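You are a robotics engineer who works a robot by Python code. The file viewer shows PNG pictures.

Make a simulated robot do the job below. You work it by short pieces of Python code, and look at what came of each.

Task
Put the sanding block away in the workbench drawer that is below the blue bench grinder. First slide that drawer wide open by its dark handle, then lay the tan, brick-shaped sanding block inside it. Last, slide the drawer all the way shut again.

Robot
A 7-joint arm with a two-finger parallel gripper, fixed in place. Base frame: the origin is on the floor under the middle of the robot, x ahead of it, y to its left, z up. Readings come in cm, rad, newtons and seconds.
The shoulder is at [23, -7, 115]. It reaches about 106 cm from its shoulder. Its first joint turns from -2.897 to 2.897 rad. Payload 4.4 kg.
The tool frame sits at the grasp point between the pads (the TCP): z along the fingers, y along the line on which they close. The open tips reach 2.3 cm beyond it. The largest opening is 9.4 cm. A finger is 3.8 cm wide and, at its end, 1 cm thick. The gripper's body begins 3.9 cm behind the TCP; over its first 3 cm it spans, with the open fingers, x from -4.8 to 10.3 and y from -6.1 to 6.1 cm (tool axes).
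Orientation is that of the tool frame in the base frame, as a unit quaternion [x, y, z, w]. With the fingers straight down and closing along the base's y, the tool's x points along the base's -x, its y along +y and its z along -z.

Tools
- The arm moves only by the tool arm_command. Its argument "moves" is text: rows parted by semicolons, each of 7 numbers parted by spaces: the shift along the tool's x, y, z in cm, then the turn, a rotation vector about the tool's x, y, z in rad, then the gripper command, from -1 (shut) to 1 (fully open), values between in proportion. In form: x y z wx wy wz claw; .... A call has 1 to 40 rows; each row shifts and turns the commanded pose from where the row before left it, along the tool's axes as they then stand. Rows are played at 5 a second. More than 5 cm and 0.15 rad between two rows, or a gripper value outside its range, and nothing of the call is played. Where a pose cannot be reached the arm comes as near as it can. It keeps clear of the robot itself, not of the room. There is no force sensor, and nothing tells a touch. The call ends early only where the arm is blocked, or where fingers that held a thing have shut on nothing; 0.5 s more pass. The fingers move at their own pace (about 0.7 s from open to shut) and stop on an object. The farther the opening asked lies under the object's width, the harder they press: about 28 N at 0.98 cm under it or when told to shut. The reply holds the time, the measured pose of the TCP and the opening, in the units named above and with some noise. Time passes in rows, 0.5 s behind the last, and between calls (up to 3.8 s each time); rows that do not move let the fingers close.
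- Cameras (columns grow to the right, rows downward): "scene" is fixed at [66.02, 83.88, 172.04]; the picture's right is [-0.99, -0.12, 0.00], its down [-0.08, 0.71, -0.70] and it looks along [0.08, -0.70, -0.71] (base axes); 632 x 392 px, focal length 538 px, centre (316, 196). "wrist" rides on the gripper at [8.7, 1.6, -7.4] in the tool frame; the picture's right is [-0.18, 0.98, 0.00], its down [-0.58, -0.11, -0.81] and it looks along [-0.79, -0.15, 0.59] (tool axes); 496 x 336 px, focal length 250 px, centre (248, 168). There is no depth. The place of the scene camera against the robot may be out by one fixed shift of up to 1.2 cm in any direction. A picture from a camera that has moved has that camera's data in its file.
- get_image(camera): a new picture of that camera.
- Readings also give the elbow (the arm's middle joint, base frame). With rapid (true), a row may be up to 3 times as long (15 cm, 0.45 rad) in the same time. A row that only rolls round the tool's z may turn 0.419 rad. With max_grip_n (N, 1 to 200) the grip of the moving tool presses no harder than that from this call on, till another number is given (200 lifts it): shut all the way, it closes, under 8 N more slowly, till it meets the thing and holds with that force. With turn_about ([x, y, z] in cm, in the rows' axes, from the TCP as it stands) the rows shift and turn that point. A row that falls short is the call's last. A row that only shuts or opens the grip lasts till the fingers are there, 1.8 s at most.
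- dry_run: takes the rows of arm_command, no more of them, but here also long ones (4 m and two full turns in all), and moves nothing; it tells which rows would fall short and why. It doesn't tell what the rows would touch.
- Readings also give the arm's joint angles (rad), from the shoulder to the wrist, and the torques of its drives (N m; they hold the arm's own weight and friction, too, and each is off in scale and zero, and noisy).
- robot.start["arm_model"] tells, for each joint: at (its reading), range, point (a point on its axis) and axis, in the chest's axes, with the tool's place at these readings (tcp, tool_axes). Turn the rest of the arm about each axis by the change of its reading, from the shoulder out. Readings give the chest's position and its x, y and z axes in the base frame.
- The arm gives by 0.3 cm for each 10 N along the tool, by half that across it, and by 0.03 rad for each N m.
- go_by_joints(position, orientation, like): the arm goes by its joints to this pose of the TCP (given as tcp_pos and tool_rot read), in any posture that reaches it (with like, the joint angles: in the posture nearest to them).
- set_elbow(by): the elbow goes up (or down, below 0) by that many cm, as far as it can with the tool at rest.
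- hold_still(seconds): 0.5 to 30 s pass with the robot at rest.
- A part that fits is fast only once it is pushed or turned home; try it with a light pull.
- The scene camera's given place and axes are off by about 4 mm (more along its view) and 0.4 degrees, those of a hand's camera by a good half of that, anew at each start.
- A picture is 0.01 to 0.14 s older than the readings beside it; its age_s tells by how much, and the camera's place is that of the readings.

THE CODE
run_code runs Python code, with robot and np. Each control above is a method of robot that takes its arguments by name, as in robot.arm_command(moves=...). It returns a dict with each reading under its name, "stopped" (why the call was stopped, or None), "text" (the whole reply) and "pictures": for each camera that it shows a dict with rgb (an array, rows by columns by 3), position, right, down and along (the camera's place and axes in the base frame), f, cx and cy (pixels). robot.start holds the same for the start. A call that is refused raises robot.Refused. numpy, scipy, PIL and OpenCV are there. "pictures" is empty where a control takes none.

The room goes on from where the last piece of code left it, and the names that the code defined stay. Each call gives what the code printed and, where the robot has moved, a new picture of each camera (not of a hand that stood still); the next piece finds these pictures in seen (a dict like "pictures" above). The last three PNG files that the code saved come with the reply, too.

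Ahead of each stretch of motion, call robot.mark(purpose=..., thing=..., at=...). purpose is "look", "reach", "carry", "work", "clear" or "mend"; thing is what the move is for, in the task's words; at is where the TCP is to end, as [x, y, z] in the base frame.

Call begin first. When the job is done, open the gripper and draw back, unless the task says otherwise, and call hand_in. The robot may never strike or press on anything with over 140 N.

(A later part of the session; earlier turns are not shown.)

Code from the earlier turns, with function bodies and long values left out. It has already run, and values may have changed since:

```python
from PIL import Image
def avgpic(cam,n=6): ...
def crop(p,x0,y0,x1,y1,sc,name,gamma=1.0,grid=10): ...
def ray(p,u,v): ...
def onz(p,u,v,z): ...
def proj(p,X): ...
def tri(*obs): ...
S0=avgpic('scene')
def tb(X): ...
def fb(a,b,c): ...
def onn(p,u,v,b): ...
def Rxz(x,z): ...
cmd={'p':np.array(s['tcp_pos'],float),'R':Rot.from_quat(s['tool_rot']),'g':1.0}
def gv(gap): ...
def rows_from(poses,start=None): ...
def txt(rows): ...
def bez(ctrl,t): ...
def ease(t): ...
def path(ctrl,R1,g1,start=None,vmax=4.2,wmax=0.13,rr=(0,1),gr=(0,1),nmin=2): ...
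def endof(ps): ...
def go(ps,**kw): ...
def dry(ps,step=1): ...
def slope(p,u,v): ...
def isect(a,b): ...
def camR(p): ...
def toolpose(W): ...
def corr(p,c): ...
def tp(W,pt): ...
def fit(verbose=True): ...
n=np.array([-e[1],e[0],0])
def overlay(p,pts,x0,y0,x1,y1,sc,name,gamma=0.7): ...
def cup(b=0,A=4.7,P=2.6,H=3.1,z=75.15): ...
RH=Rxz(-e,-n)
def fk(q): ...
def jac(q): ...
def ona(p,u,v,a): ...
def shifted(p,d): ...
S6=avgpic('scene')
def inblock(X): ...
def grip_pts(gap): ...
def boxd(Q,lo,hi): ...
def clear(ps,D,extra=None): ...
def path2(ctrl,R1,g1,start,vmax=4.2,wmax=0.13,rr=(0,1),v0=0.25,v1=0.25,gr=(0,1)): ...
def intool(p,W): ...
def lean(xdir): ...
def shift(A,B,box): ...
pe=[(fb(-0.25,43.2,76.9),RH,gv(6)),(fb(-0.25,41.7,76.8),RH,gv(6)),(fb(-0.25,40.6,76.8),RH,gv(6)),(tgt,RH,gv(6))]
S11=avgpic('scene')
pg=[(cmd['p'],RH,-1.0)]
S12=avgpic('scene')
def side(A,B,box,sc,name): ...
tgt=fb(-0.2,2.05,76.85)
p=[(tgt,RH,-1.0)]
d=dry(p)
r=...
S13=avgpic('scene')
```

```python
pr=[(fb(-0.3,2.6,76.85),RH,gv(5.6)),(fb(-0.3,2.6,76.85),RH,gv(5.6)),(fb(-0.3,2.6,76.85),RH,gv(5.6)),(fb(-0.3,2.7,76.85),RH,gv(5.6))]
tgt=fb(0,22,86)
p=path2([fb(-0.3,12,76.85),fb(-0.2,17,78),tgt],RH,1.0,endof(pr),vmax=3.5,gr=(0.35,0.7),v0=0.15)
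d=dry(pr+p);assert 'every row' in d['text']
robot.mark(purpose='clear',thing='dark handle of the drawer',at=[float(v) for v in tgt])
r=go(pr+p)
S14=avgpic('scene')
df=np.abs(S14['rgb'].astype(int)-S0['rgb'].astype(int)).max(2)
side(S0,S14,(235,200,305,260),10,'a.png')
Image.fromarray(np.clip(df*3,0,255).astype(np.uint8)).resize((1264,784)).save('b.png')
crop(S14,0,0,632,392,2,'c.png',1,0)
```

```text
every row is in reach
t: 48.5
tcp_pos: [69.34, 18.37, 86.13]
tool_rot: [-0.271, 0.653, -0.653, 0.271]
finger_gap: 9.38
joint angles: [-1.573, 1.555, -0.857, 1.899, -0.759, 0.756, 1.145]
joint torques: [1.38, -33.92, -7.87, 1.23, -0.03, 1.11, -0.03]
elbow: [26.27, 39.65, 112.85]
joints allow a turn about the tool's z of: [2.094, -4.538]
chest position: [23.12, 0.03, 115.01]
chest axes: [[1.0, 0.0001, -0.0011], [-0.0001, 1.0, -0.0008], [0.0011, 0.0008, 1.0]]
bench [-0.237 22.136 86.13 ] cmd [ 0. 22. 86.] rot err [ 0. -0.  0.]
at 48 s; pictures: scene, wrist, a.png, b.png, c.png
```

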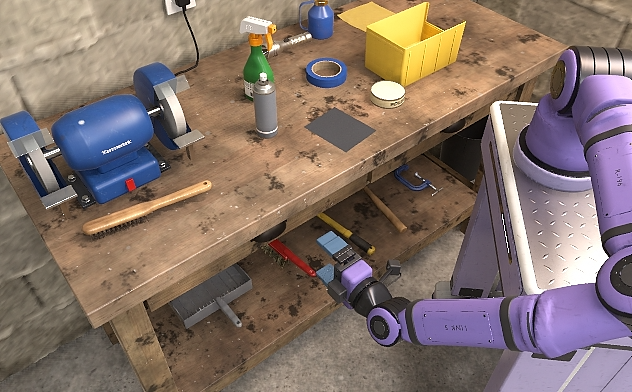

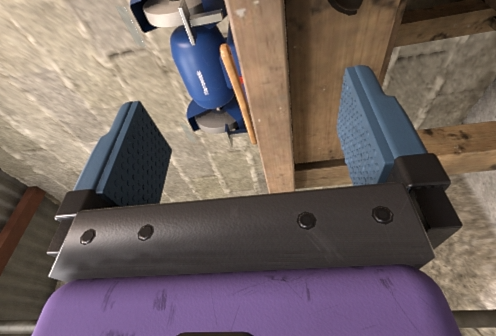

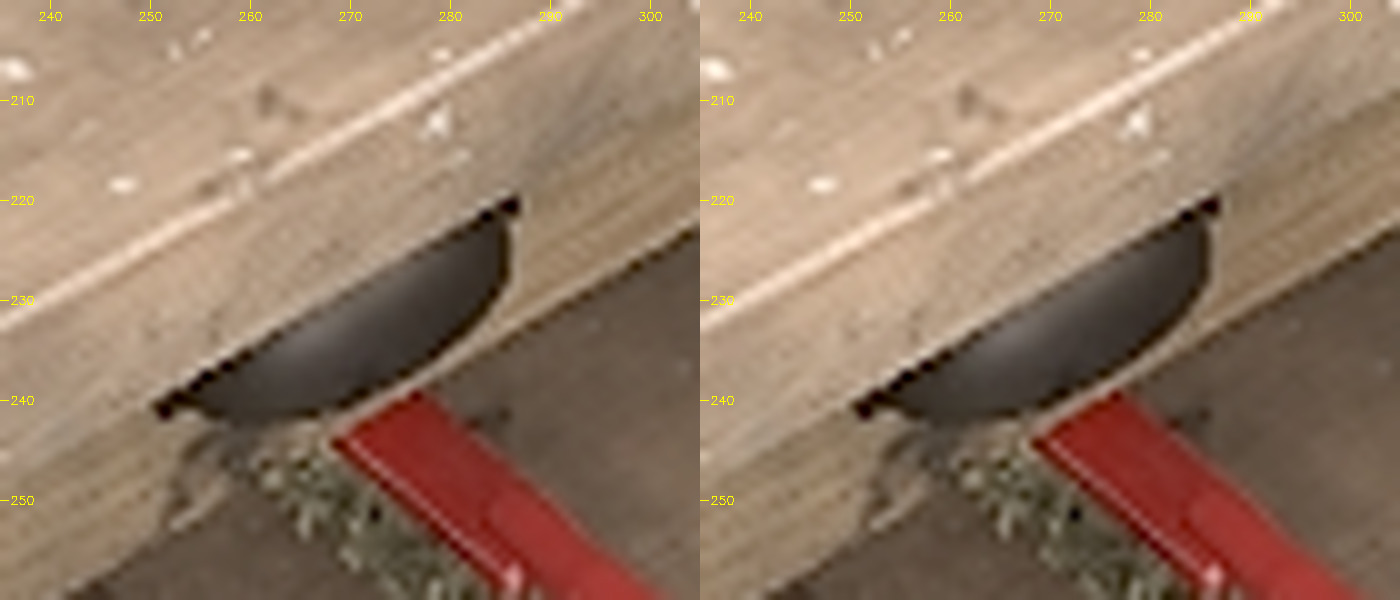

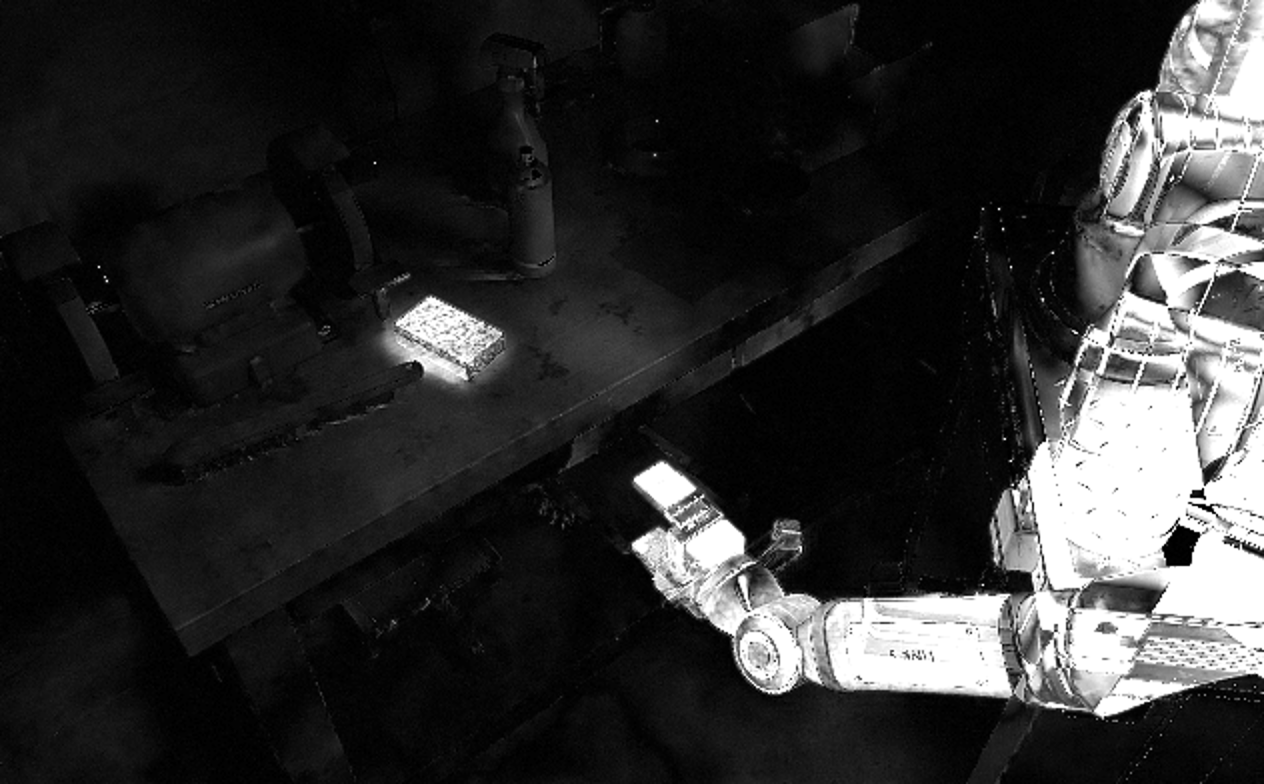

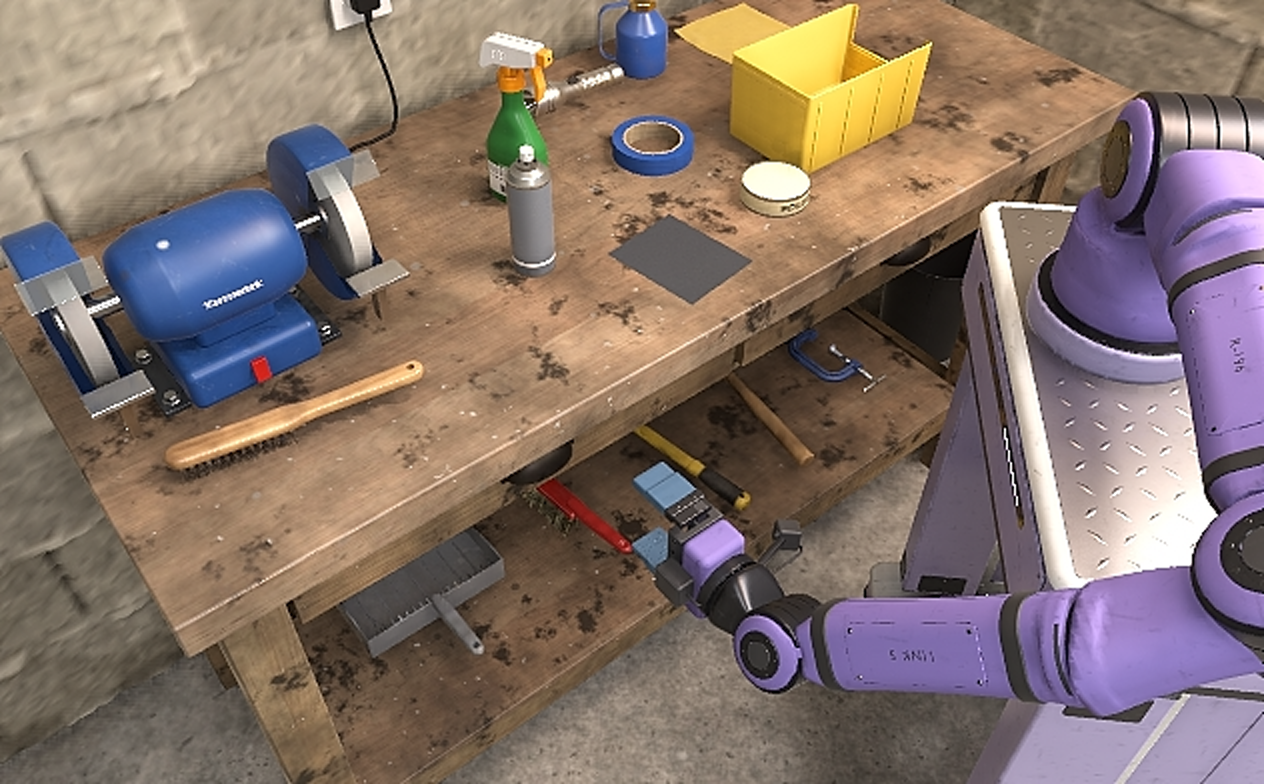

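Request:
hand_in()

```text
Handed in.
```

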